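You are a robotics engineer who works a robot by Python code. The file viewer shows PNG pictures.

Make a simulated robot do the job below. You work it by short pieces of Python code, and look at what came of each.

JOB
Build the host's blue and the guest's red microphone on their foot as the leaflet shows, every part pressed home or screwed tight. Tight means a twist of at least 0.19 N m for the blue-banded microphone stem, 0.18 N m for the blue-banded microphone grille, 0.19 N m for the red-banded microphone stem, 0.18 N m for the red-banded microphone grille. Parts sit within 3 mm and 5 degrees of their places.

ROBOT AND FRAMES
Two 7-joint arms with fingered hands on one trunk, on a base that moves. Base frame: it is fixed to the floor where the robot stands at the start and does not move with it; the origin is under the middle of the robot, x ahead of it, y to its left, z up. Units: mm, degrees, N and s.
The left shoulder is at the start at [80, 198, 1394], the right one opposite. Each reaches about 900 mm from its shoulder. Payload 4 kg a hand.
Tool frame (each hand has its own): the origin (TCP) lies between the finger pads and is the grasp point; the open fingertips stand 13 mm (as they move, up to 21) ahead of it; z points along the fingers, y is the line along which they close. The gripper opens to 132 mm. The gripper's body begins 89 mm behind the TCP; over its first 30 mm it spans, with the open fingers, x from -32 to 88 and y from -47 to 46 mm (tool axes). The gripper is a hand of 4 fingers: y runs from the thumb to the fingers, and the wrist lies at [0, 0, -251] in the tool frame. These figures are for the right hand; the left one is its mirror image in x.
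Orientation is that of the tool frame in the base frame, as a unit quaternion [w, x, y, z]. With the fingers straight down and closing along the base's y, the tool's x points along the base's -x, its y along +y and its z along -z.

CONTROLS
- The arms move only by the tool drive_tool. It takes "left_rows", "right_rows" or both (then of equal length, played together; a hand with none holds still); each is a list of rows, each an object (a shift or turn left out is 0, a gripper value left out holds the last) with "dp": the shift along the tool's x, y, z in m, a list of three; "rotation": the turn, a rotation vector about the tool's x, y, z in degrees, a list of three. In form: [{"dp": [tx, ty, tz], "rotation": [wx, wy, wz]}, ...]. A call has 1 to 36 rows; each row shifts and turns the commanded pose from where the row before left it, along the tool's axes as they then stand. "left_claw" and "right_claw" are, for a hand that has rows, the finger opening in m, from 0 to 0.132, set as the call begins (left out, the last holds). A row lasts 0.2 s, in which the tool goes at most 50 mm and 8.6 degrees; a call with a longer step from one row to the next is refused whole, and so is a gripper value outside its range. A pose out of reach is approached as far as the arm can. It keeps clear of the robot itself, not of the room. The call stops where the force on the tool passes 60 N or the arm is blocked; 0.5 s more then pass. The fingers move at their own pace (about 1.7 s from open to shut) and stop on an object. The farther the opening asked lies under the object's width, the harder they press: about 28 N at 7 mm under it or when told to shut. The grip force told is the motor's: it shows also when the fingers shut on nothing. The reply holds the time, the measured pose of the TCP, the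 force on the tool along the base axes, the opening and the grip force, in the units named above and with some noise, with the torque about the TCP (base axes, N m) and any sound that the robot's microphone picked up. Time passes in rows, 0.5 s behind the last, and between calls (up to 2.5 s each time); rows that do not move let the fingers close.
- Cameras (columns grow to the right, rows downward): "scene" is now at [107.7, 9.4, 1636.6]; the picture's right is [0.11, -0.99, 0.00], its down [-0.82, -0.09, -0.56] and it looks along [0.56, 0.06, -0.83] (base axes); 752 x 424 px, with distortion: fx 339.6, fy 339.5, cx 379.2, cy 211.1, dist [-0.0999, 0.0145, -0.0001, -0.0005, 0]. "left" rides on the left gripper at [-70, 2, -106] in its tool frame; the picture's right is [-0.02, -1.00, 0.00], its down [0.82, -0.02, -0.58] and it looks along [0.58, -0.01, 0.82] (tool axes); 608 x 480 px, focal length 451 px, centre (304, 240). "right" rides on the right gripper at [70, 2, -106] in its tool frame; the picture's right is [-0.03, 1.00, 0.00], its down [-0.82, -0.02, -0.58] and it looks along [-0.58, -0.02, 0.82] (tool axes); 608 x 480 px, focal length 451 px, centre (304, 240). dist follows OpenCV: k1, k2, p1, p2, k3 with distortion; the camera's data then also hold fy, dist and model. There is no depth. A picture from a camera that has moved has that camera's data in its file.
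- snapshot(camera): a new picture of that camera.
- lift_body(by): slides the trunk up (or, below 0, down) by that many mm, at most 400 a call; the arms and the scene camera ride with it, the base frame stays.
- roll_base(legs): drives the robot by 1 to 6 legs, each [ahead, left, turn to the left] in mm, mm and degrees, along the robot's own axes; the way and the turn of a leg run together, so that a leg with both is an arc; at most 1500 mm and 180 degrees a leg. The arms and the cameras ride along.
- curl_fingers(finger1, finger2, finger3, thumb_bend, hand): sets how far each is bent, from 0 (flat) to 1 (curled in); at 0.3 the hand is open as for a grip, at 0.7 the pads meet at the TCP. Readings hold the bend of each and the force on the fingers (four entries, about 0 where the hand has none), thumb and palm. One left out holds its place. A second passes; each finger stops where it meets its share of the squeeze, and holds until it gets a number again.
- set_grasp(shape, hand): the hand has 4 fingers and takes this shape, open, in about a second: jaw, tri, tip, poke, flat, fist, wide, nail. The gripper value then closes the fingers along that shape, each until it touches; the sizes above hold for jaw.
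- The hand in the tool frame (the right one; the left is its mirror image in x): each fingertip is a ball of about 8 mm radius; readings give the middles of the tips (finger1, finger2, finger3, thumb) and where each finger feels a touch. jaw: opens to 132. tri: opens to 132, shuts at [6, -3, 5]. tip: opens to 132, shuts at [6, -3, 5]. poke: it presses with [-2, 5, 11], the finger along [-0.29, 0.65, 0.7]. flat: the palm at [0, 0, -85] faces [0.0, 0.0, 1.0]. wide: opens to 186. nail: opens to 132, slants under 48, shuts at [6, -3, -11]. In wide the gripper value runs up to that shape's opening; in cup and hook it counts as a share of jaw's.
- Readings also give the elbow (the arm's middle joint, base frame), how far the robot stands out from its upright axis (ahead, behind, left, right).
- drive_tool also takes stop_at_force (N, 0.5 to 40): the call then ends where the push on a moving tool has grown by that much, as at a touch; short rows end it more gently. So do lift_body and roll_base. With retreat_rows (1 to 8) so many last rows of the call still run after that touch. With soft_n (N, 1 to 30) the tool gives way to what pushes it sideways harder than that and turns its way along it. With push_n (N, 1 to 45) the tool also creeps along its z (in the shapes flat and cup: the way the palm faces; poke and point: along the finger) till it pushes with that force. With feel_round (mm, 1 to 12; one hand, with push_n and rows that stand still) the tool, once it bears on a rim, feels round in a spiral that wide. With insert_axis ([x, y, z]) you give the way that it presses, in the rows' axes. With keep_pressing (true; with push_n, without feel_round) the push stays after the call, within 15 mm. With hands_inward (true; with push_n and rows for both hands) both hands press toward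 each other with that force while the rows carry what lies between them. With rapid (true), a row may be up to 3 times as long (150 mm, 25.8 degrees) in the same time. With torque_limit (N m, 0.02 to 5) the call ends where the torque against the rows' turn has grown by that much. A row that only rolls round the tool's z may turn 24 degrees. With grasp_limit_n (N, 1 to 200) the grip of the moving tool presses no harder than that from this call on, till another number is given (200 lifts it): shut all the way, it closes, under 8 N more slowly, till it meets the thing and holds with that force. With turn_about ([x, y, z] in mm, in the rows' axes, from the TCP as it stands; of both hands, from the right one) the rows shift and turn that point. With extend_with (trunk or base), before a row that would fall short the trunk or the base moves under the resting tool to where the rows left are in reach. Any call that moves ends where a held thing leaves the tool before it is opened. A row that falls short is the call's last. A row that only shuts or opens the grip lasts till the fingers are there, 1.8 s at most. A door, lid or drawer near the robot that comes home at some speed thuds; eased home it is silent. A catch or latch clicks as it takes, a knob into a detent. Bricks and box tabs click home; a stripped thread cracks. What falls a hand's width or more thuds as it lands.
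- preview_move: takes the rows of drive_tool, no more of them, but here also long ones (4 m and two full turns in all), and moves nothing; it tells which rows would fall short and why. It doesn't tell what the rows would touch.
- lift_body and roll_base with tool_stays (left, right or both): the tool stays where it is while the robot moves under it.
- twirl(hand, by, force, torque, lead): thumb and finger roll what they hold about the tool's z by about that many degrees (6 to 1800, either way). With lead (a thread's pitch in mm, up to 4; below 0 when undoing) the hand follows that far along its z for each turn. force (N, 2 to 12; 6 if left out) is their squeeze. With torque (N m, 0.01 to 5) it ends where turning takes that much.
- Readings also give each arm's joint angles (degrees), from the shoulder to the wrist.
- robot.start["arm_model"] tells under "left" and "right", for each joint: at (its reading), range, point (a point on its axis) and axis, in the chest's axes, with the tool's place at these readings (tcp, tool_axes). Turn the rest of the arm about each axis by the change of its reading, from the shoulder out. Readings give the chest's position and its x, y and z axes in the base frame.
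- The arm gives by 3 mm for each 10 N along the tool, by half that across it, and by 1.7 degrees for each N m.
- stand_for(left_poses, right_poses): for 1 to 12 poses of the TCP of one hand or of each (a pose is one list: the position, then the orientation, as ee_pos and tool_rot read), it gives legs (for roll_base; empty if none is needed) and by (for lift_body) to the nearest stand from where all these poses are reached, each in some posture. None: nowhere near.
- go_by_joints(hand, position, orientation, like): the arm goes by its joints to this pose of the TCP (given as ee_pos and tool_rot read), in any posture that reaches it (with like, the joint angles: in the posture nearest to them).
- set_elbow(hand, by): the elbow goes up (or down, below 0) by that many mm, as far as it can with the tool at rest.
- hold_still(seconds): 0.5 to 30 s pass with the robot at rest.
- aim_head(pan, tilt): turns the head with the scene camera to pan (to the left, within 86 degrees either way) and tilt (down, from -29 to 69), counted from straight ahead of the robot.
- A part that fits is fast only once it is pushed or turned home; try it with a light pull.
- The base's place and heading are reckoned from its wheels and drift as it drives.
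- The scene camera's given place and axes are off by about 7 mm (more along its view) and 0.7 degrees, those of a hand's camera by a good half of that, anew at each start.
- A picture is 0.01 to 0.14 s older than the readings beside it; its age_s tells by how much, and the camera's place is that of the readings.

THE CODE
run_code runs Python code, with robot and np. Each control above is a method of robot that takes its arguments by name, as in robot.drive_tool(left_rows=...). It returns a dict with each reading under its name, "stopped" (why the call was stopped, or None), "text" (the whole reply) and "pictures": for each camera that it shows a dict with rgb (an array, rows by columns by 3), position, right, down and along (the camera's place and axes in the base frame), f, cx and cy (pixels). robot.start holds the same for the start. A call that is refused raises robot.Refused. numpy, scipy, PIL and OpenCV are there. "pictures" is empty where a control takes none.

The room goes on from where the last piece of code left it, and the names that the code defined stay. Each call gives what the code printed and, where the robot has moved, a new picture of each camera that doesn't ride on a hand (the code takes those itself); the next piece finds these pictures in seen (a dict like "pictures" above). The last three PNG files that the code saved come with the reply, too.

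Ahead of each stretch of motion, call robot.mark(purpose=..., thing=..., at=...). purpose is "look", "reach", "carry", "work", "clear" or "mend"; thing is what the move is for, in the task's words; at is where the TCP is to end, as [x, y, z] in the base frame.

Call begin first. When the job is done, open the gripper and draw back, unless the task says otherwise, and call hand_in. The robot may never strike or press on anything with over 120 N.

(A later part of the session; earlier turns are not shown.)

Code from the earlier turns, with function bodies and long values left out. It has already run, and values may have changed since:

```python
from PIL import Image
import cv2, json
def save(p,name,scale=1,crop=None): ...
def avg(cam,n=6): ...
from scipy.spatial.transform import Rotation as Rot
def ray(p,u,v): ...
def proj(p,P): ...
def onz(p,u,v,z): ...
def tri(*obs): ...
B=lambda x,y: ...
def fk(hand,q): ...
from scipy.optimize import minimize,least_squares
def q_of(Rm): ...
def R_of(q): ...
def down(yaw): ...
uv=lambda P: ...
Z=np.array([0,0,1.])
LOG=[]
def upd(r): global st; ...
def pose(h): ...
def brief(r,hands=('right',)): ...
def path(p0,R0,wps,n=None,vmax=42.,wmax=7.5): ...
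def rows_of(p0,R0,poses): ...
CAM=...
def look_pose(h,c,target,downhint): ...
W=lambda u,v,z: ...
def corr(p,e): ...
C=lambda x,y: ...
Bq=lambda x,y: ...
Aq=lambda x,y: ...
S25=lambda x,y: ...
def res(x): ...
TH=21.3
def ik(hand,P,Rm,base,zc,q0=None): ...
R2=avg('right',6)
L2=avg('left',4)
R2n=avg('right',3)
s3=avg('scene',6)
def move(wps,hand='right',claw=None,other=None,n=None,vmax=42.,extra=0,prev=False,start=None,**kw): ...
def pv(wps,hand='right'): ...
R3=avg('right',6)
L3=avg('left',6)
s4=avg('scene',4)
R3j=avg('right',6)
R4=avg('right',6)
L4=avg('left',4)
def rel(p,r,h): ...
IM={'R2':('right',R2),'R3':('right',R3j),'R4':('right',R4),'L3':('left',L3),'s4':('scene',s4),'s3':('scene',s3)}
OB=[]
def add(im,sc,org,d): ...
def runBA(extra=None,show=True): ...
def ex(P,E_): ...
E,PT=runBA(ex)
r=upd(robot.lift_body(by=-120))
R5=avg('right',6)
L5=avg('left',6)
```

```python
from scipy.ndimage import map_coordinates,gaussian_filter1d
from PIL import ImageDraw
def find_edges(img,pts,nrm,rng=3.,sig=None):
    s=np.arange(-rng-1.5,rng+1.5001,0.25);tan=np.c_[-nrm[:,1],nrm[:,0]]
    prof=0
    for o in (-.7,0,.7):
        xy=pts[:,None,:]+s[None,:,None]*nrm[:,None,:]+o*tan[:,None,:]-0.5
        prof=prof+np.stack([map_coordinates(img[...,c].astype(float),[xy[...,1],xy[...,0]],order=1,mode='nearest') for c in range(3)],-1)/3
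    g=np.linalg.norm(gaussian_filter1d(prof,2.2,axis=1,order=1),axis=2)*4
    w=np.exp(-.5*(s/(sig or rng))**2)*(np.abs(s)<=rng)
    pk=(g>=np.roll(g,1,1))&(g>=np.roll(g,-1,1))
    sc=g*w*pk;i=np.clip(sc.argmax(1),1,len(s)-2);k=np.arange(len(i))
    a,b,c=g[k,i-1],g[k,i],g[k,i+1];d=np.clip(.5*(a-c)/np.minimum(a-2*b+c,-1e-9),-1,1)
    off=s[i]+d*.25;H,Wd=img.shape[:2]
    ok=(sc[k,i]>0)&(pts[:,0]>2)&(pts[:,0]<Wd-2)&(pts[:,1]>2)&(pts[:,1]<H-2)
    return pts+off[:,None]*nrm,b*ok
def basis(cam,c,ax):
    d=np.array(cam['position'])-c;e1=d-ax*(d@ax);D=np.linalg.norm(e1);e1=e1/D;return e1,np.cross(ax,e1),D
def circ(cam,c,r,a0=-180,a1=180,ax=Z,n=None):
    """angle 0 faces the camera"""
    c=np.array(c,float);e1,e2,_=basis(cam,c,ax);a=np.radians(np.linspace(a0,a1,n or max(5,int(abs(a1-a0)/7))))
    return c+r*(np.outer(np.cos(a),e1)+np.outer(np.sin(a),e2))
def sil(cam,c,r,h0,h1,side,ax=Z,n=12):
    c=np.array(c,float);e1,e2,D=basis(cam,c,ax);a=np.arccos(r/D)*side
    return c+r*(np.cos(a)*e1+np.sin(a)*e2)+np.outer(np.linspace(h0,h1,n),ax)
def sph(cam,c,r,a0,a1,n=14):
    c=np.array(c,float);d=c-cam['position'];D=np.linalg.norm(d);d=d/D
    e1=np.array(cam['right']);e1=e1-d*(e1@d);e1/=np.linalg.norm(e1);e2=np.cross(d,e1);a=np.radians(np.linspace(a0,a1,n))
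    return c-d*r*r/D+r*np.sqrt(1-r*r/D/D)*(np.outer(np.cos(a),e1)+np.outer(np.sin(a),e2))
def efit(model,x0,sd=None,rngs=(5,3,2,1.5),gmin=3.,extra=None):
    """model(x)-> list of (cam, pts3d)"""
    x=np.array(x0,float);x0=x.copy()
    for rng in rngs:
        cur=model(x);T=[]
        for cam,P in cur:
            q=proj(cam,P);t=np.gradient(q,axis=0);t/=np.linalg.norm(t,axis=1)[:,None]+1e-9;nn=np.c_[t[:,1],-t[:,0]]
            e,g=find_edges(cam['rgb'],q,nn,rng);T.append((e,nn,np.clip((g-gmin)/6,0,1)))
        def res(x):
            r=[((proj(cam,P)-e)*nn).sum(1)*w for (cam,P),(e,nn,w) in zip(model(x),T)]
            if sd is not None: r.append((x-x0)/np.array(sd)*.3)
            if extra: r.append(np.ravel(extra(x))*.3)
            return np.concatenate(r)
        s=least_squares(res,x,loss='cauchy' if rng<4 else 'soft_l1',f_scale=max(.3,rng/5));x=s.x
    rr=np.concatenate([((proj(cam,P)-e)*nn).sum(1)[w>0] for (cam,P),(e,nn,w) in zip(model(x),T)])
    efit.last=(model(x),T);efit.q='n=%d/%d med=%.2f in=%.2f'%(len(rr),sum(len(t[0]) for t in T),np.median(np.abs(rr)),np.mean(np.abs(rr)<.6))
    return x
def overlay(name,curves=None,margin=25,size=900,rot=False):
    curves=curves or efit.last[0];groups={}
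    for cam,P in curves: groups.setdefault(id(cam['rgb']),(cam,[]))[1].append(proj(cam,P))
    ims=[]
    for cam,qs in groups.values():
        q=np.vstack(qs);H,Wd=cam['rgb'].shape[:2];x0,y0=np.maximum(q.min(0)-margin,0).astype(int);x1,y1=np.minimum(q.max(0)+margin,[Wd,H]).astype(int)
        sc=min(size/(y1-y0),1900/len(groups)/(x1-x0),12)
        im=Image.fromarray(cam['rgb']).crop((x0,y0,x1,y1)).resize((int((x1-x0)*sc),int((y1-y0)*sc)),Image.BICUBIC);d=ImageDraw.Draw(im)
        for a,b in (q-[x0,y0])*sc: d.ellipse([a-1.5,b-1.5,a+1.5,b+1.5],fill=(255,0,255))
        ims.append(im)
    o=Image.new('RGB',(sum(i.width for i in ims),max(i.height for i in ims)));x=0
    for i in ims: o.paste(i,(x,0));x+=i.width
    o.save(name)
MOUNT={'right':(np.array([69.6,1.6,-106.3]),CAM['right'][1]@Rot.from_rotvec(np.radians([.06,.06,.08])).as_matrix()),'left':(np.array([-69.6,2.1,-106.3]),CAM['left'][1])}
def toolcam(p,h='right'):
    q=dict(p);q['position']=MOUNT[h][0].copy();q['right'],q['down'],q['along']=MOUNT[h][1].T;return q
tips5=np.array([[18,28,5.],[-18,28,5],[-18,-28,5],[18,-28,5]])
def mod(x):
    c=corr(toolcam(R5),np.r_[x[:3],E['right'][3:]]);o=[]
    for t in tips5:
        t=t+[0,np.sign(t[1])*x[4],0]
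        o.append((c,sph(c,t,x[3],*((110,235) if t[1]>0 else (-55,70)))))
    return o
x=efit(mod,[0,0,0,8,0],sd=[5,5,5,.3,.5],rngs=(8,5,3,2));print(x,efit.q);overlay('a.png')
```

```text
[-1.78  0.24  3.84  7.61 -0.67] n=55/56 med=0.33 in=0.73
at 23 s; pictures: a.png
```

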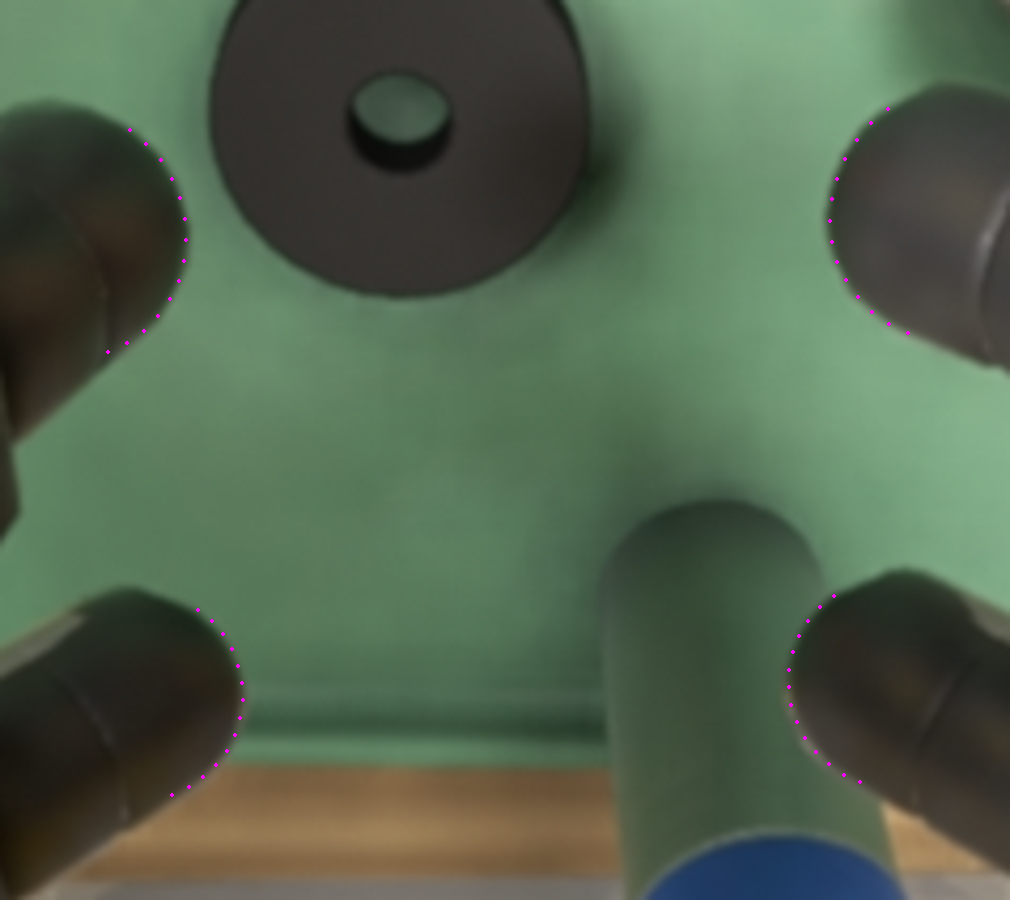

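```python
c=corr(toolcam(R5),np.r_[x[:3],E['right'][3:]]);TIP3=tips5+np.c_[np.zeros(4),np.sign(tips5[:,1])*x[4],np.zeros(4)];TIP2=proj(c,TIP3)
IM['R5']=('right',R5);IM['L5']=('left',L5)
add('R5',3,(0,0),dict(washA=(858,375),bodyB=(1160,1177),ring1=(361,327)))
add('L5',3,(0,0),dict(gNR=(434,364),gNL=(662,320),gFL=(700,348),gFR=(482,389),hNR=(966,259),hNL=(1294,193),hFL=(1306,236),hFR=(996,295),footBR=(610,472),footBL=(1421,347),leafRear=(1541,341),studB=(1174,402),studR=(653,476)))
def ex2(P,E_): return ex(P,E_)+[(proj(corr(toolcam(R5),E_['right']),TIP3)-TIP2)/1.5]
E,PT=runBA(ex2);print(np.linalg.norm(PT['studB']-PT['studR']))
```

```text
cost 53.48322140642573 63
scene [ 1.13 -4.4   9.23  0.81  0.92 -0.28] [4.39 5.32 2.59 0.33 0.26 0.17]
right [-1.72  0.66  3.29 -0.25 -0.24 -0.01] [0.33 0.41 0.82 0.15 0.11 0.09]
left [-1.67 -5.34 -2.75 -0.21 -0.37  0.52] [1.12 1.34 0.94 0.15 0.12 0.11]
big [('footBR', 'R3', array([0.9, 0.1])), ('gNL', 'R2', array([-0. ,  0.9])), ('gNL', 'L5', array([-1.1, -0.3])), ('gFL', 'L5', array([1.2, 0.1]))]
bodyB [851.48 198.05 909.5 ] [ 865.26 -124.78  909.5 ] [0.71 0.51 0.93]
footBL [708.27 578.85 814.27] [870.16 282.03 814.27] [1.49 1.21 1.06]
footBR [799.09 338.6  814.69] [867.5   25.2  814.69] [0.88 0.73 0.99]
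gFL [690.63 392.75 814.96] [786.12 115.04 814.96] [0.88 0.75 1.01]
gFR [715.62 326.4  814.93] [785.31  44.16 814.93] [0.79 0.65 0.97]
gNL [671.87 385.56 814.59] [766.03 115.16 814.59] [0.84 0.73 1.01]
gNR [696.61 319.64 814.72] [765.14  44.76 814.72] [0.75 0.64 0.99]
hFL [638.43 532.89 814.83] [788.39 264.58 814.83] [1.18 1.06 1.02]
hFR [662.96 467.32 815.02] [787.43 194.58 815.02] [0.96 0.86 1.01]
hNL [619.1  525.59 814.71] [767.73 264.8  814.71] [1.09 1.03 1.02]
hNR [644.35 460.18 814.63] [767.5  194.68 814.63] [0.99 0.85 1.02]
leafRear [737.31 622.28 802.18] [912.99 311.95 802.18] [1.82 1.44 1.26]
ring1 [818.44  64.98 815.44] [ 786.13 -236.75  815.44] [0.79 0.55 1.36]
ring2 [877.34  76.16 815.47] [ 845.08 -247.74  815.47] [1.73 1.22 1.35]
studB [678.48 509.86 836.53] [817.35 228.57 836.53] [1.17 0.96 1.01]
studR [730.81 369.84 836.42] [815.24  79.11 836.42] [0.85 0.7  1.  ]
washA [800.72 137.71 814.69] [ 796.05 -162.56  814.69] [0.7  0.5  1.09]
149.47878175098634
at 23 s; pictures: none, as the robot has not moved
```

```python
cR=lambda p:corr(p,E['right']);cL=lambda p:corr(p,E['left'])
vs=[cR(R3j),cR(R4),cR(R5)]
def mod(x):
    o=[]
    for i,c in enumerate(vs):
        t=x[:3];b=t-Z*x[5]
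        o+=[(c,circ(c,t,x[3],100,260)),(c,circ(c,b,x[3],-70,70)),(c,circ(c,t,x[4],-60,60,n=8))]
        if i: o+=[(c,circ(c,b,x[4],130,230,n=8))]
    return o
x=efit(mod,[*PT['washA'],18,5,8]);print('washer',x,efit.q);overlay('a.png',size=500);wA=x.copy()
vs=[cR(R4),cR(R5)]
def mod(x):
    o=[]
    for i,c in enumerate(vs):
        t=x[:3];b=t-Z*x[5]
        o+=[(c,circ(c,t,x[3],100,190)),(c,circ(c,b,x[3],-60,60)),(c,circ(c,t,x[4]))]
    return o
x=efit(mod,[*PT['ring1'],17,11,8]);print('ring',x,efit.q);overlay('b.png',size=500)
vs=[cR(R3j),cR(R4),cR(R5)]
def mod(x):
    o=[]
    for i,c in enumerate(vs):
        t=x[:3]
        o+=[(c,circ(c,t,x[3],90,270)),(c,circ(c,t,x[4])),(c,circ(c,t-Z*x[6],x[5],-60,60)),(c,circ(c,t-Z*x[7],x[5]+.1,-70,70)),(c,circ(c,t-Z*x[8],x[5]+.1,-70,70))]
        o+=[(c,sil(c,t,x[5],-40,-25,s)) for s in(1,-1)]+[(c,sil(c,t,x[3],-12,-3,s,n=6)) for s in(1,-1)]
    return o
x=efit(mod,[*PT['bodyB'],10.8,7.3,13.8,102,26,40],rngs=(4,3,2,1.5));print('body',x,efit.q);overlay('c.png',size=800)
```

```text
washer [802.66 137.89 813.28  20.9    5.53   9.  ] n=140/166 med=0.28 in=0.74
ring [821.91  63.42 807.81  19.5   12.34   0.21] n=160/160 med=0.20 in=0.92
body [851.03 197.98 910.04  11.39   7.26  14.86 101.7   25.1   38.69] n=443/507 med=0.33 in=0.66
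at 23 s; pictures: a.png, b.png, c.png
```

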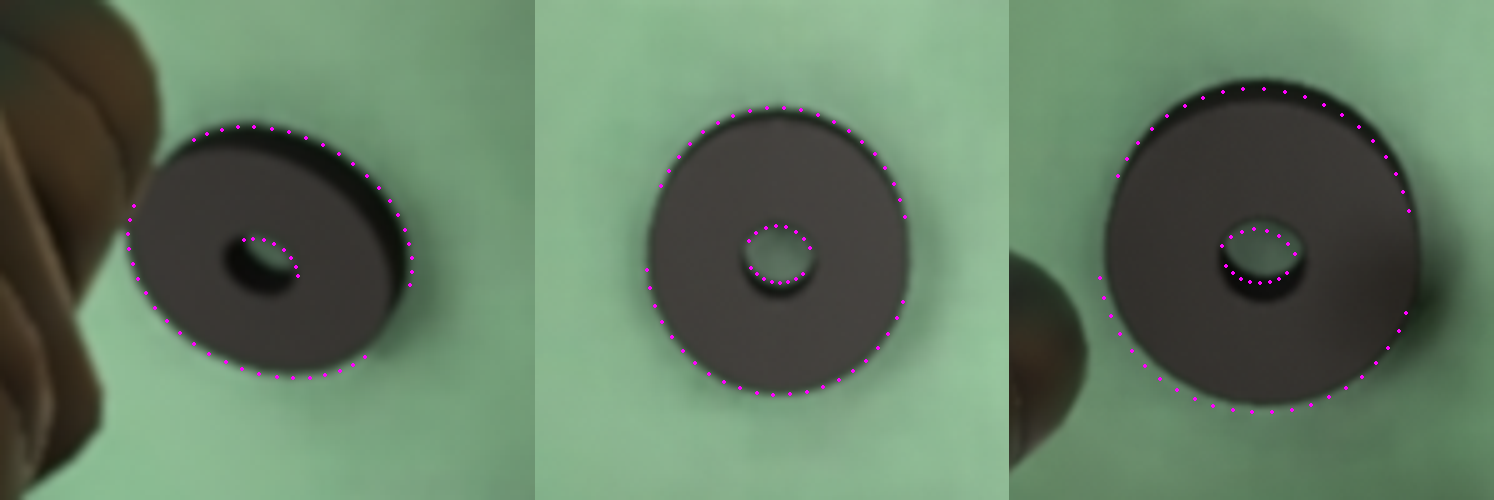

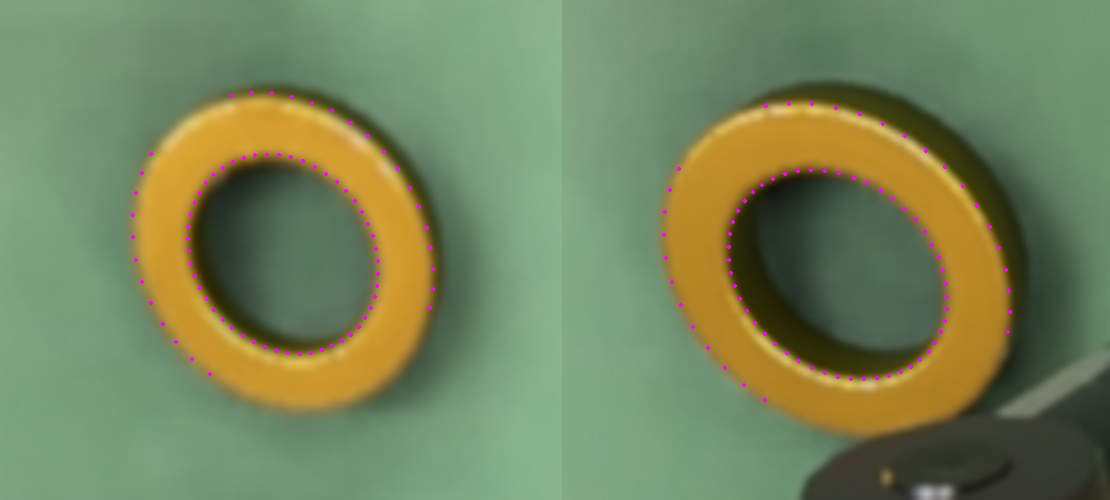

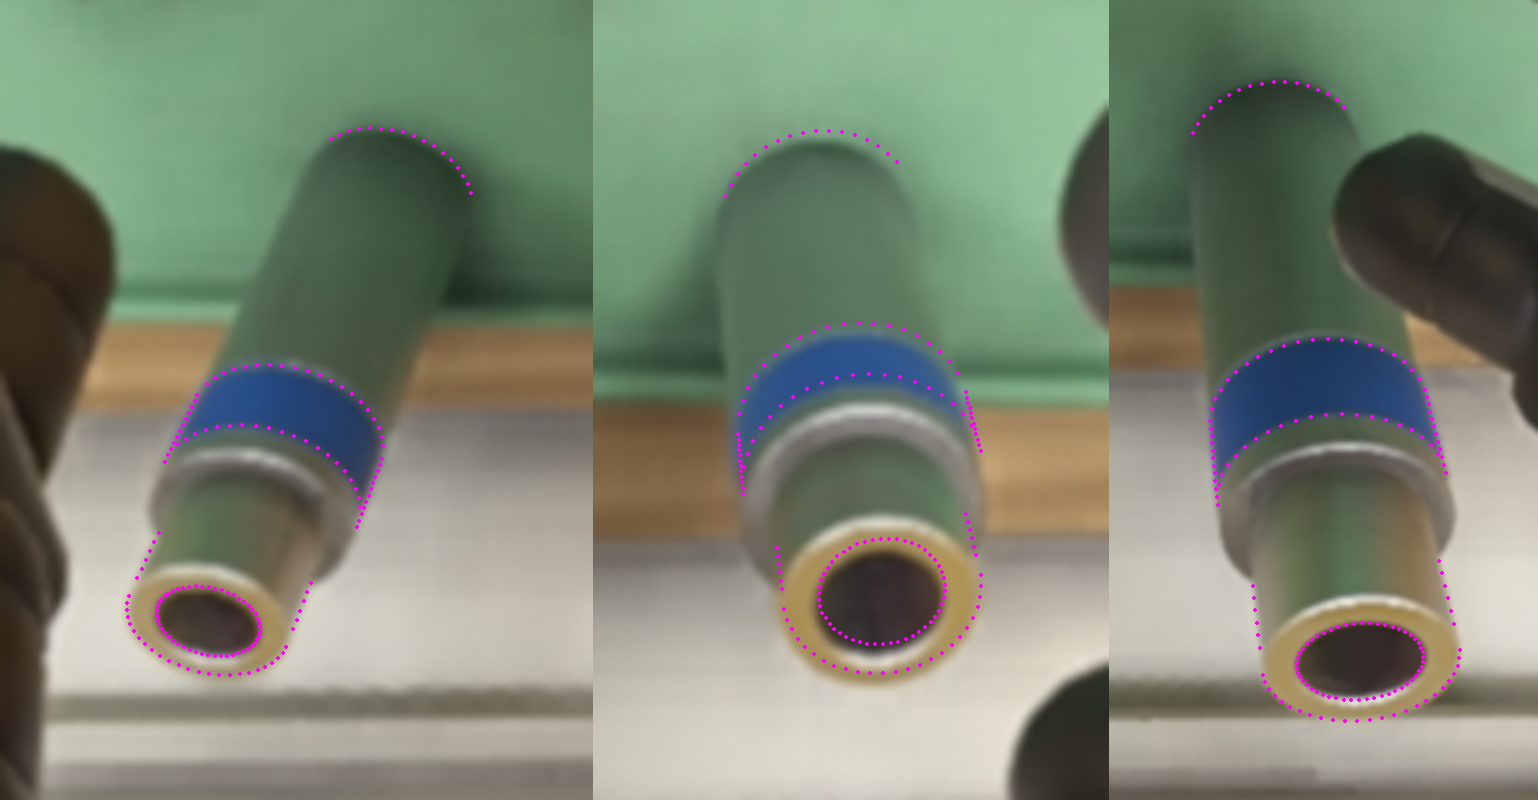

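```python
R5b=avg('right',6);L5b=avg('left',6)
print(R5['position'],R5b['position'],R5['age_s'],R5b['age_s'],(R5b['along']-R5['along'])*57,L5['position'],L5b['position'])
def shift(a,b,box):
    f=lambda p:cv2.cvtColor(p['rgb'][box[1]:box[3],box[0]:box[2]],cv2.COLOR_RGB2GRAY).astype(np.float32)
    M=np.eye(2,3,dtype=np.float32);_,M=cv2.findTransformECC(f(a),f(b),M,cv2.MOTION_TRANSLATION);return M[:,2]
print(shift(R5,R5b,(236,60,340,175)),shift(L5,L5b,(130,40,480,170)))
print(robot.snapshot(camera='right'))  if False else None
print([ (k,v) for k,v in robot.snapshot(camera='right').items() if k!='pictures'])
```

```text
[ 721.1  120.9 1016.8] [ 721.1  120.9 1016.8] 0.036 0.036 [0. 0. 0.] [362.  462.3 949.8] [362.  462.3 949.8]
[ 0. -0.] [ 0. -0.]
[('stopped', None), ('text', 'taken'), ('taken', '')]
at 23 s; pictures: none, as the robot has not moved
```

```python
def from_ee(p,r,h,rot=False):
    q=dict(p);Rc=Rot.from_matrix(np.array([p['right'],p['down'],p['along']]).T).as_matrix()
    Rm=R_of(r[h+'_tool_rot']) if rot else Rc@MOUNT[h][1].T
    q['position']=np.array(r[h+'_ee_pos'])+Rm@MOUNT[h][0]
    if rot: q['right'],q['down'],q['along']=(Rm@MOUNT[h][1]).T
    return q
IM0=dict(IM);E0=dict(E)
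li={'R2':1,'R3':5,'R4':6,'R5':7,'L3':4,'L5':7}
for mode in (0,1,2):
    IM={k:((c,from_ee(p,LOG[li[k]],c,mode==2)) if (k in li and mode) else (c,p)) for k,(c,p) in IM0.items()}
    import io,contextlib
    f=io.StringIO()
    with contextlib.redirect_stdout(f): E_,P_=runBA(ex2)
    print(mode,'\n'.join(f.getvalue().split('\n')[:5]),P_['washA'],np.linalg.norm(P_['studB']-P_['studR']))
IM=IM0
```

```text
0 cost 53.48322140550402 63
scene [ 1.13 -4.4   9.23  0.81  0.92 -0.28] [4.39 5.32 2.59 0.33 0.26 0.17]
right [-1.72  0.66  3.29 -0.25 -0.24 -0.01] [0.33 0.41 0.82 0.15 0.11 0.09]
left [-1.67 -5.34 -2.75 -0.21 -0.37  0.52] [1.12 1.34 0.94 0.15 0.12 0.11]
big [('footBR', 'R3', array([0.9, 0.1])), ('gNL', 'R2', array([-0. ,  0.9])), ('gNL', 'L5', array([-1.1, -0.3])), ('gFL', 'L5', array([1.2, 0.1]))] [800.72 137.71 814.69] 149.47878553469582
1 cost 51.343321225604285 63
scene [ 1.95 -4.39 11.17  0.81  0.89 -0.34] [4.42 5.31 2.59 0.33 0.26 0.17]
right [-1.55  0.71  3.29 -0.23 -0.31 -0.07] [0.32 0.4  0.81 0.15 0.11 0.09]
left [-2.66 -4.22 -4.32 -0.26 -0.32  0.49] [1.14 1.32 0.94 0.15 0.12 0.11]
big [('footBR', 'R3', array([0.8, 0. ])), ('gNL', 'R2', array([-0. ,  0.9])), ('gNL', 'L5', array([-1.1, -0.3])), ('gFL', 'L5', array([1.2, 0.1]))] [799.97 137.98 815.83] 149.20560492048352
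2 cost 56.470835537984414 63
scene [ 2.12 -4.44 11.1   0.8   0.86 -0.37] [4.41 5.31 2.6  0.33 0.26 0.17]
right [-1.69  0.79  3.15 -0.19 -0.24 -0.09] [0.33 0.4  0.82 0.15 0.11 0.09]
left [-2.65 -3.98 -4.68 -0.28 -0.38  0.42] [1.15 1.33 0.95 0.15 0.12 0.11]
big [('footBR', 'R3', array([0.9, 0.2])), ('gNL', 'R2', array([-0.1,  0.9])), ('gNL', 'L5', array([-1.1, -0.4])), ('gFL', 'L5', array([1.2, 0.1]))] [799.99 138.08 815.69] 149.15186645145494
at 23 s; pictures: none, as the robot has not moved
```

```python
tc=corr(toolcam(R5),E['right'])
def onx(c,u,v,xx):
    o,d=ray(c,u,v);return o+d*(xx-o[0])/d[0]
print('joints',onx(tc,1508/3,428/3,26),onx(tc,443/3,470/3,26),onx(tc,1830/3,640/3,27),onx(tc,1412/3,808/3,-10))
def tool_of(p,h='right'):
    Rc=Rot.from_matrix(np.array([p['right'],p['down'],p['along']]).T).as_matrix();Rm=Rc@MOUNT[h][1].T
    return p['position']-Rm@MOUNT[h][0],Rm
def washer_mod(c,t,ro=20.5,ri=5.5,h=8,ax=Z,arcs=((100,260),(-70,70))):
    b=t-ax*h
    return [(c,circ(c,t,ro,*arcs[0],ax=ax)),(c,circ(c,b,ro,*arcs[1],ax=ax)),(c,circ(c,t,ri,-60,60,n=8,ax=ax)),(c,circ(c,b,ri,140,220,n=8,ax=ax))]
c=cR(R5)
x=efit(lambda x:washer_mod(c,np.r_[x[:2],814.7],*x[2:]),[*PT['washA'][:2],20.5,5.5,8]);print(x,efit.q)
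wA=np.r_[x[:2],814.7]
r=move([(np.r_[wA[:2],836],down(TH))],extra=1)
R6=avg('right',4);save(R6,'r.png',3);c=cR(R6);print(rel(R6,r,'right'))
x=efit(lambda x:washer_mod(c,np.r_[x[:2],814.7],*x[2:]),x,rngs=(8,5,3,2));print(x,efit.q);overlay('a.png',size=600)
```

```text
joints [ 26.    41.84 -11.3 ] [ 26.   -35.52 -14.08] [ 27.    47.97 -42.09] [-10.    41.69 -10.96]
[800.88 138.24  20.84   5.48   9.03] n=58/58 med=0.08 in=0.97
t=24.0 stop=None
 right p=[799.5 138.5 835.9] z=[  -0.2    0.2 -100. ] yaw=21.3 F=[0.4, 1.0, 0.1] T=[-0.01, 0.01, -0.02] w=38.9 g=0.1 q=[36, 1, 58, 46, 132, 132, 31]
  right joints allow a turn about the tool's z of: [150.0, -210.0]
(array([  69.58,    2.  , -106.78]), array([ 0.23, -0.01,  0.07]))
[800.57 139.06  21.     5.64   9.6 ] n=58/58 med=0.12 in=0.83
at 24 s; pictures: scene, r.png, a.png
```

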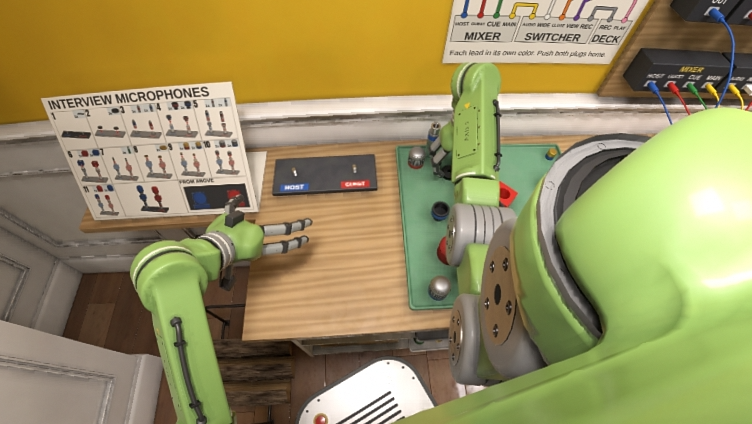

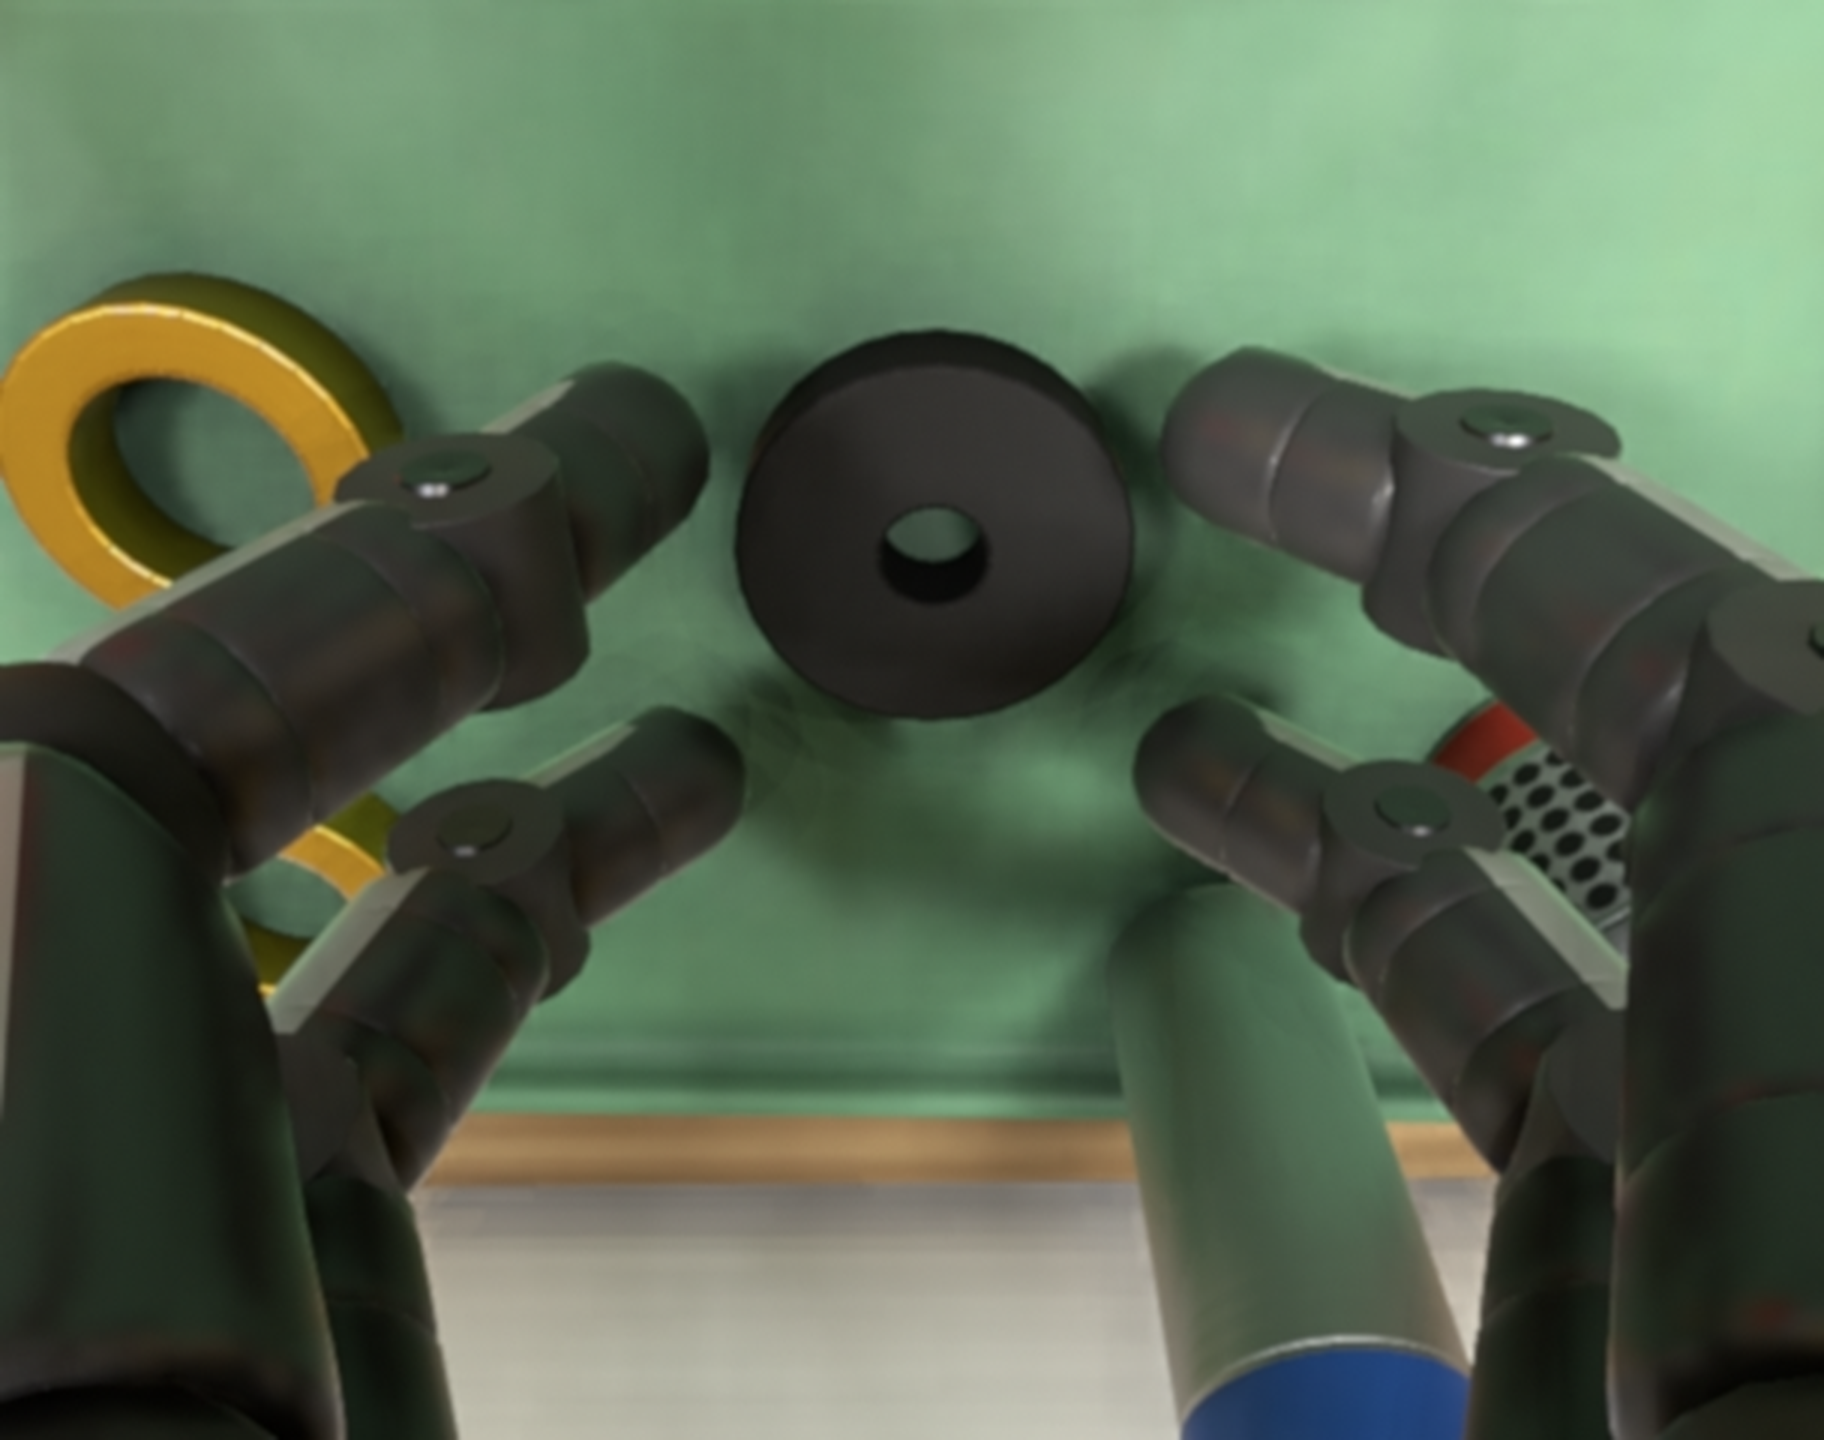

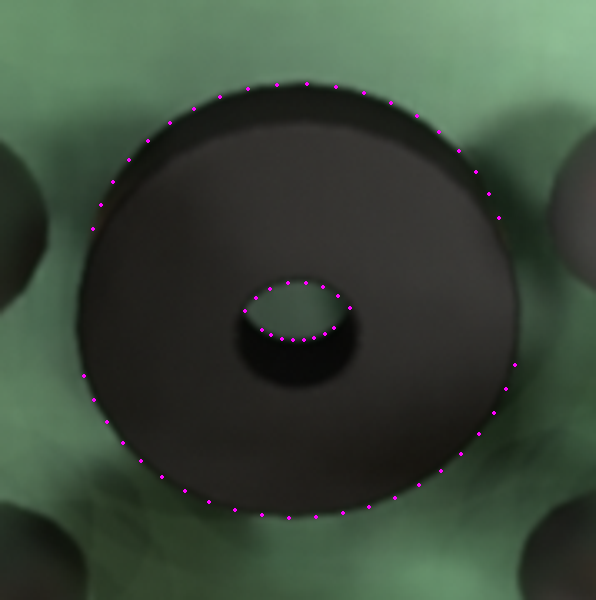

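```python
def grip(w,limit=None,n=1,hand='right',**kw):
    if limit is not None: kw['grasp_limit_n']=limit
    r=upd(robot.drive_tool(**{hand+'_rows':[{'dp':[0,0,0]}]*n,hand+'_claw':w/1000},**kw));brief(r,(hand,));print('  tips',r[hand+'_fingertips'],'ff',r[hand+'_finger forces'],[ (k,v) for k,v in r.items() if 'touch' in k]);return r
r=move([(np.r_[x[:2],817.5],down(TH))],n=4,stop_at_force=3)
print(r['right_finger forces'])
```

```text
t=25.6 stop=stopped in row 4 (right hand): the force on the tool changed by as much as was asked; the commanded pose now lies on the row's line, as far along as the tool got
 right p=[799.4 139.2 819. ] z=[  -0.2    0.2 -100. ] yaw=21.3 F=[-0.1, 0.3, 0.0] T=[-0.01, 0.03, 0.02] w=39.3 g=0.1 q=[36, 2, 55, 46, 134, 129, 33]
  right joints allow a turn about the tool's z of: [150.0, -210.0] | stopped in row 4 (right hand): the force on the tool changed by as much as was asked; the commanded pose now lies on the row's line, as far along as the tool got
[0.0, 0.0, 0.1, 0.0, 0.0, 0.0]
at 26 s; pictures: scene
```

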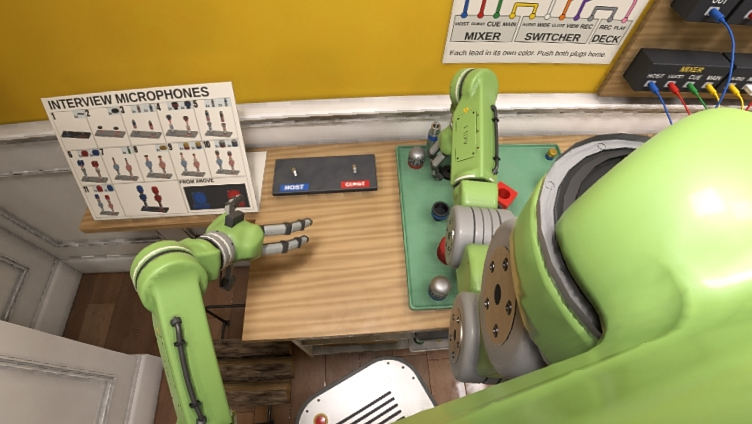

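```python
r=grip(0,limit=16);R7=avg('right',4);save(R7,'r.png',2);print(r['text'])
```

```text
t=26.7 stop=None
 right p=[799.2 139.1 819.1] z=[  -0.2    0.2 -100. ] yaw=21.3 F=[-0.5, 0.0, -0.1] T=[0.0, 0.03, 0.0] w=23.1 g=11.3 q=[36, 1, 55, 46, 134, 129, 33]
  right joints allow a turn about the tool's z of: [150.0, -210.0]
  tips [[18.1, 22.2, 5.1], [-17.6, 19.9, 5.4], [-18.9, -17.8, 4.9], [19.3, -18.2, 5.4]] ff [2.1, 3.0, 1.5, 0.0, 3.3, 0.0] [('right_touch', [[13.2, 16.6, 4.9], [-13.8, 14.7, 5.6], [-13.3, -13.8, 5.5], [15.1, -13.7, 4.6]])]
t: 26.7
left_ee_pos: [487.9, 457.1, 931.5]
left_tool_rot: [0.002, 0.91, -0.031, 0.414]
left_ft_force: [-0.9, -0.8, -0.2]
left_mean force: [-0.11, -0.17, -0.02]
left_wrist_torque: [-0.04, 0.03, 0.01]
left_width: 131.9
left_grasp_force: 0.1
left_shape: jaw
left_bend: [0.3, 0.3, 0.3, 0.3]
left_finger forces: [0.0, 0.0, 0.1, 0.0, 0.0, 0.1]
left_fingertips: [[-18.1, 72.9, 4.7], [17.8, 73.4, 4.5], [17.6, -74.6, 5.1], [-18.0, -74.5, 5.2]]
left_joint angles: [-16.8, -25.6, 39.6, 107.9, 51.9, -93.9, -90.6]
left_elbow: [56.3, 325.7, 966.1]
right_ee_pos: [799.2, 139.1, 819.1]
right_tool_rot: [-0.001, -0.185, 0.983, 0.001]
right_ft_force: [-0.5, 0.0, -0.1]
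right_mean force: [0.07, -0.12, 0.5]
right_wrist_torque: [0.0, 0.03, 0.0]
right_width: 23.1
right_grasp_force: 11.3
right_shape: jaw
right_bend: [0.62, 0.63, 0.64, 0.63]
right_finger forces: [2.1, 3.0, 1.5, 0.0, 3.3, 0.0]
right_fingertips: [[18.1, 22.2, 5.1], [-17.6, 19.9, 5.4], [-18.9, -17.8, 4.9], [19.3, -18.2, 5.4]]
right_touch: [[13.2, 16.6, 4.9], [-13.8, 14.7, 5.6], [-13.3, -13.8, 5.5], [15.1, -13.7, 4.6]]
right_joint angles: [35.7, 1.4, 55.1, 46.0, 133.9, 128.7, 33.1]
right_elbow: [499.6, 81.5, 1039.4]
right joints allow a turn about the tool's z of: [150.0, -210.0]
trunk travel left (down, up): [-682.0, 158.0]
robot x, y, heading: [138.7, 134.1, 46.2]
stands out: [557.0, 275.0, 285.0, 537.0]
chest position: [142.0, 132.7, 1272.3]
chest axes: [[0.6921, 0.7218, -0.0016], [-0.7218, 0.6921, 0.0009], [0.0018, 0.0005, 1.0]]
head pan, tilt: [-29.9, 60.0]
at 27 s; pictures: scene, r.png
```

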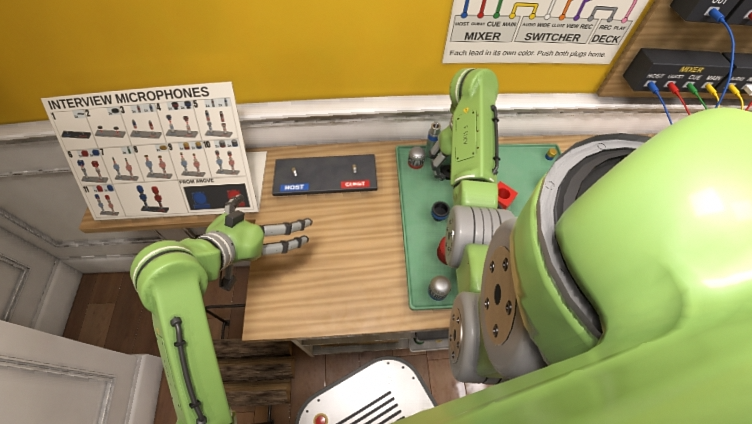

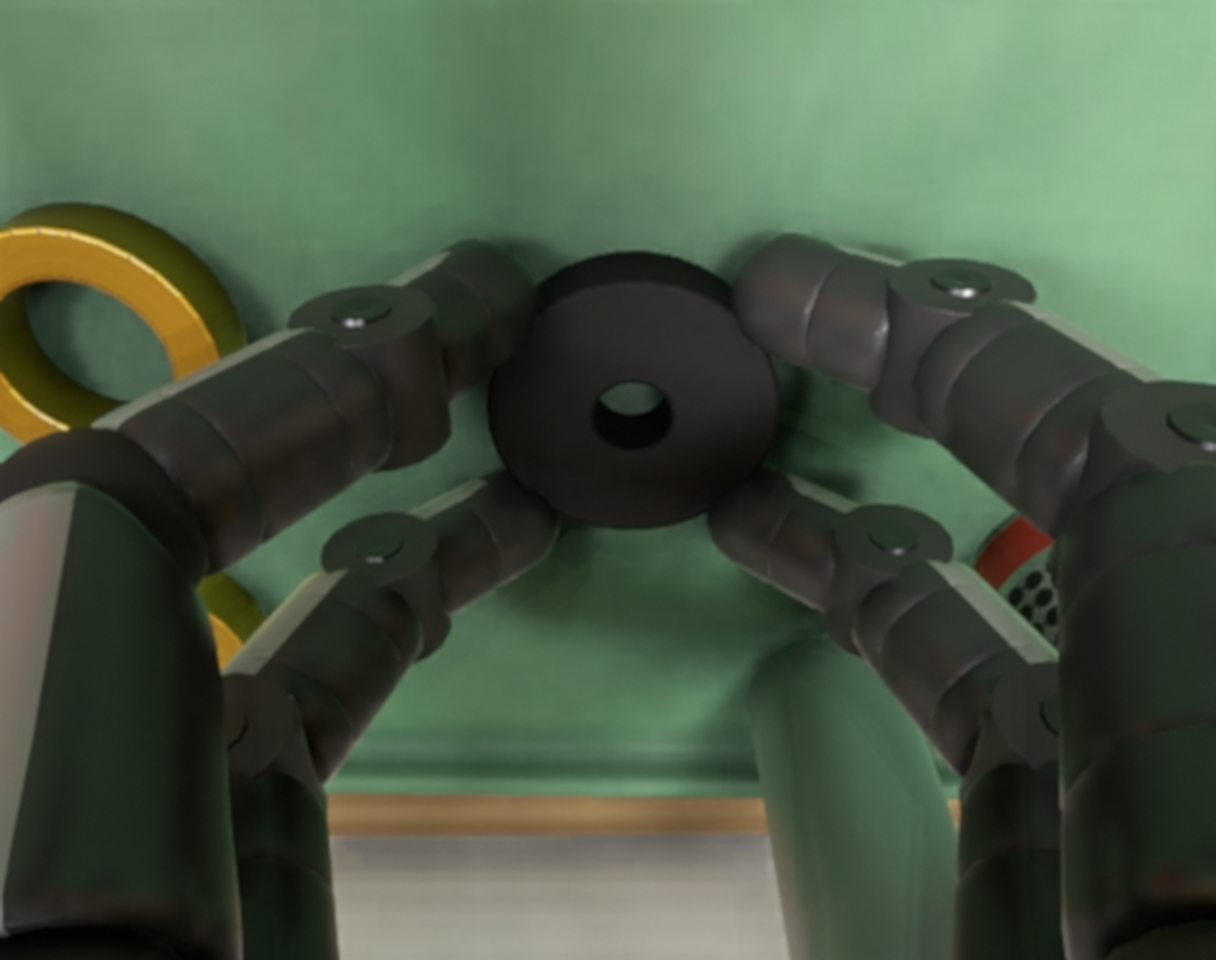

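```python
SB=PT['studB'].copy();SR=PT['studR'].copy();D0=down(TH)
robot.mark(purpose='carry',thing='washer onto the HOST stud',at=[*SB[:2],829])
p,_=pose('right')
r=move([(p+Z*30,D0),(W(792,-150,888),D0),(W(790,-40,895),D0),(W(812,170,880),D0),(np.r_[SB[:2],860],D0)],extra=2,vmax=36)
Ra=avg('right',4);La=avg('left',4);save(Ra,'r.png',3);save(La,'l.png',5,(250,60,540,260));print(r['right_fingertips'],r['right_touch'],r['chest position'])
```

```text
t=31.1 stop=None
 right p=[678.5 510.7 862.2] z=[   0.2   -0.2 -100. ] yaw=21.4 F=[1.4, 0.5, -0.7] T=[-0.03, -0.02, 0.0] w=20.2 g=16.3 q=[-7, 35, 28, 38, 135, 126, 78]
  right joints allow a turn about the tool's z of: [100.0, -260.0]
[[17.7, 17.6, 3.7], [-17.8, 16.2, 4.0], [-18.2, -15.1, 4.0], [18.6, -16.0, 5.1]] [[13.3, 15.4, 10.3], [-15.0, 13.0, 4.0], [-14.4, -13.1, 9.9], [16.0, -12.6, 4.3]] [141.4, 134.2, 1273.6]
at 31 s; pictures: scene, r.png, l.png
```

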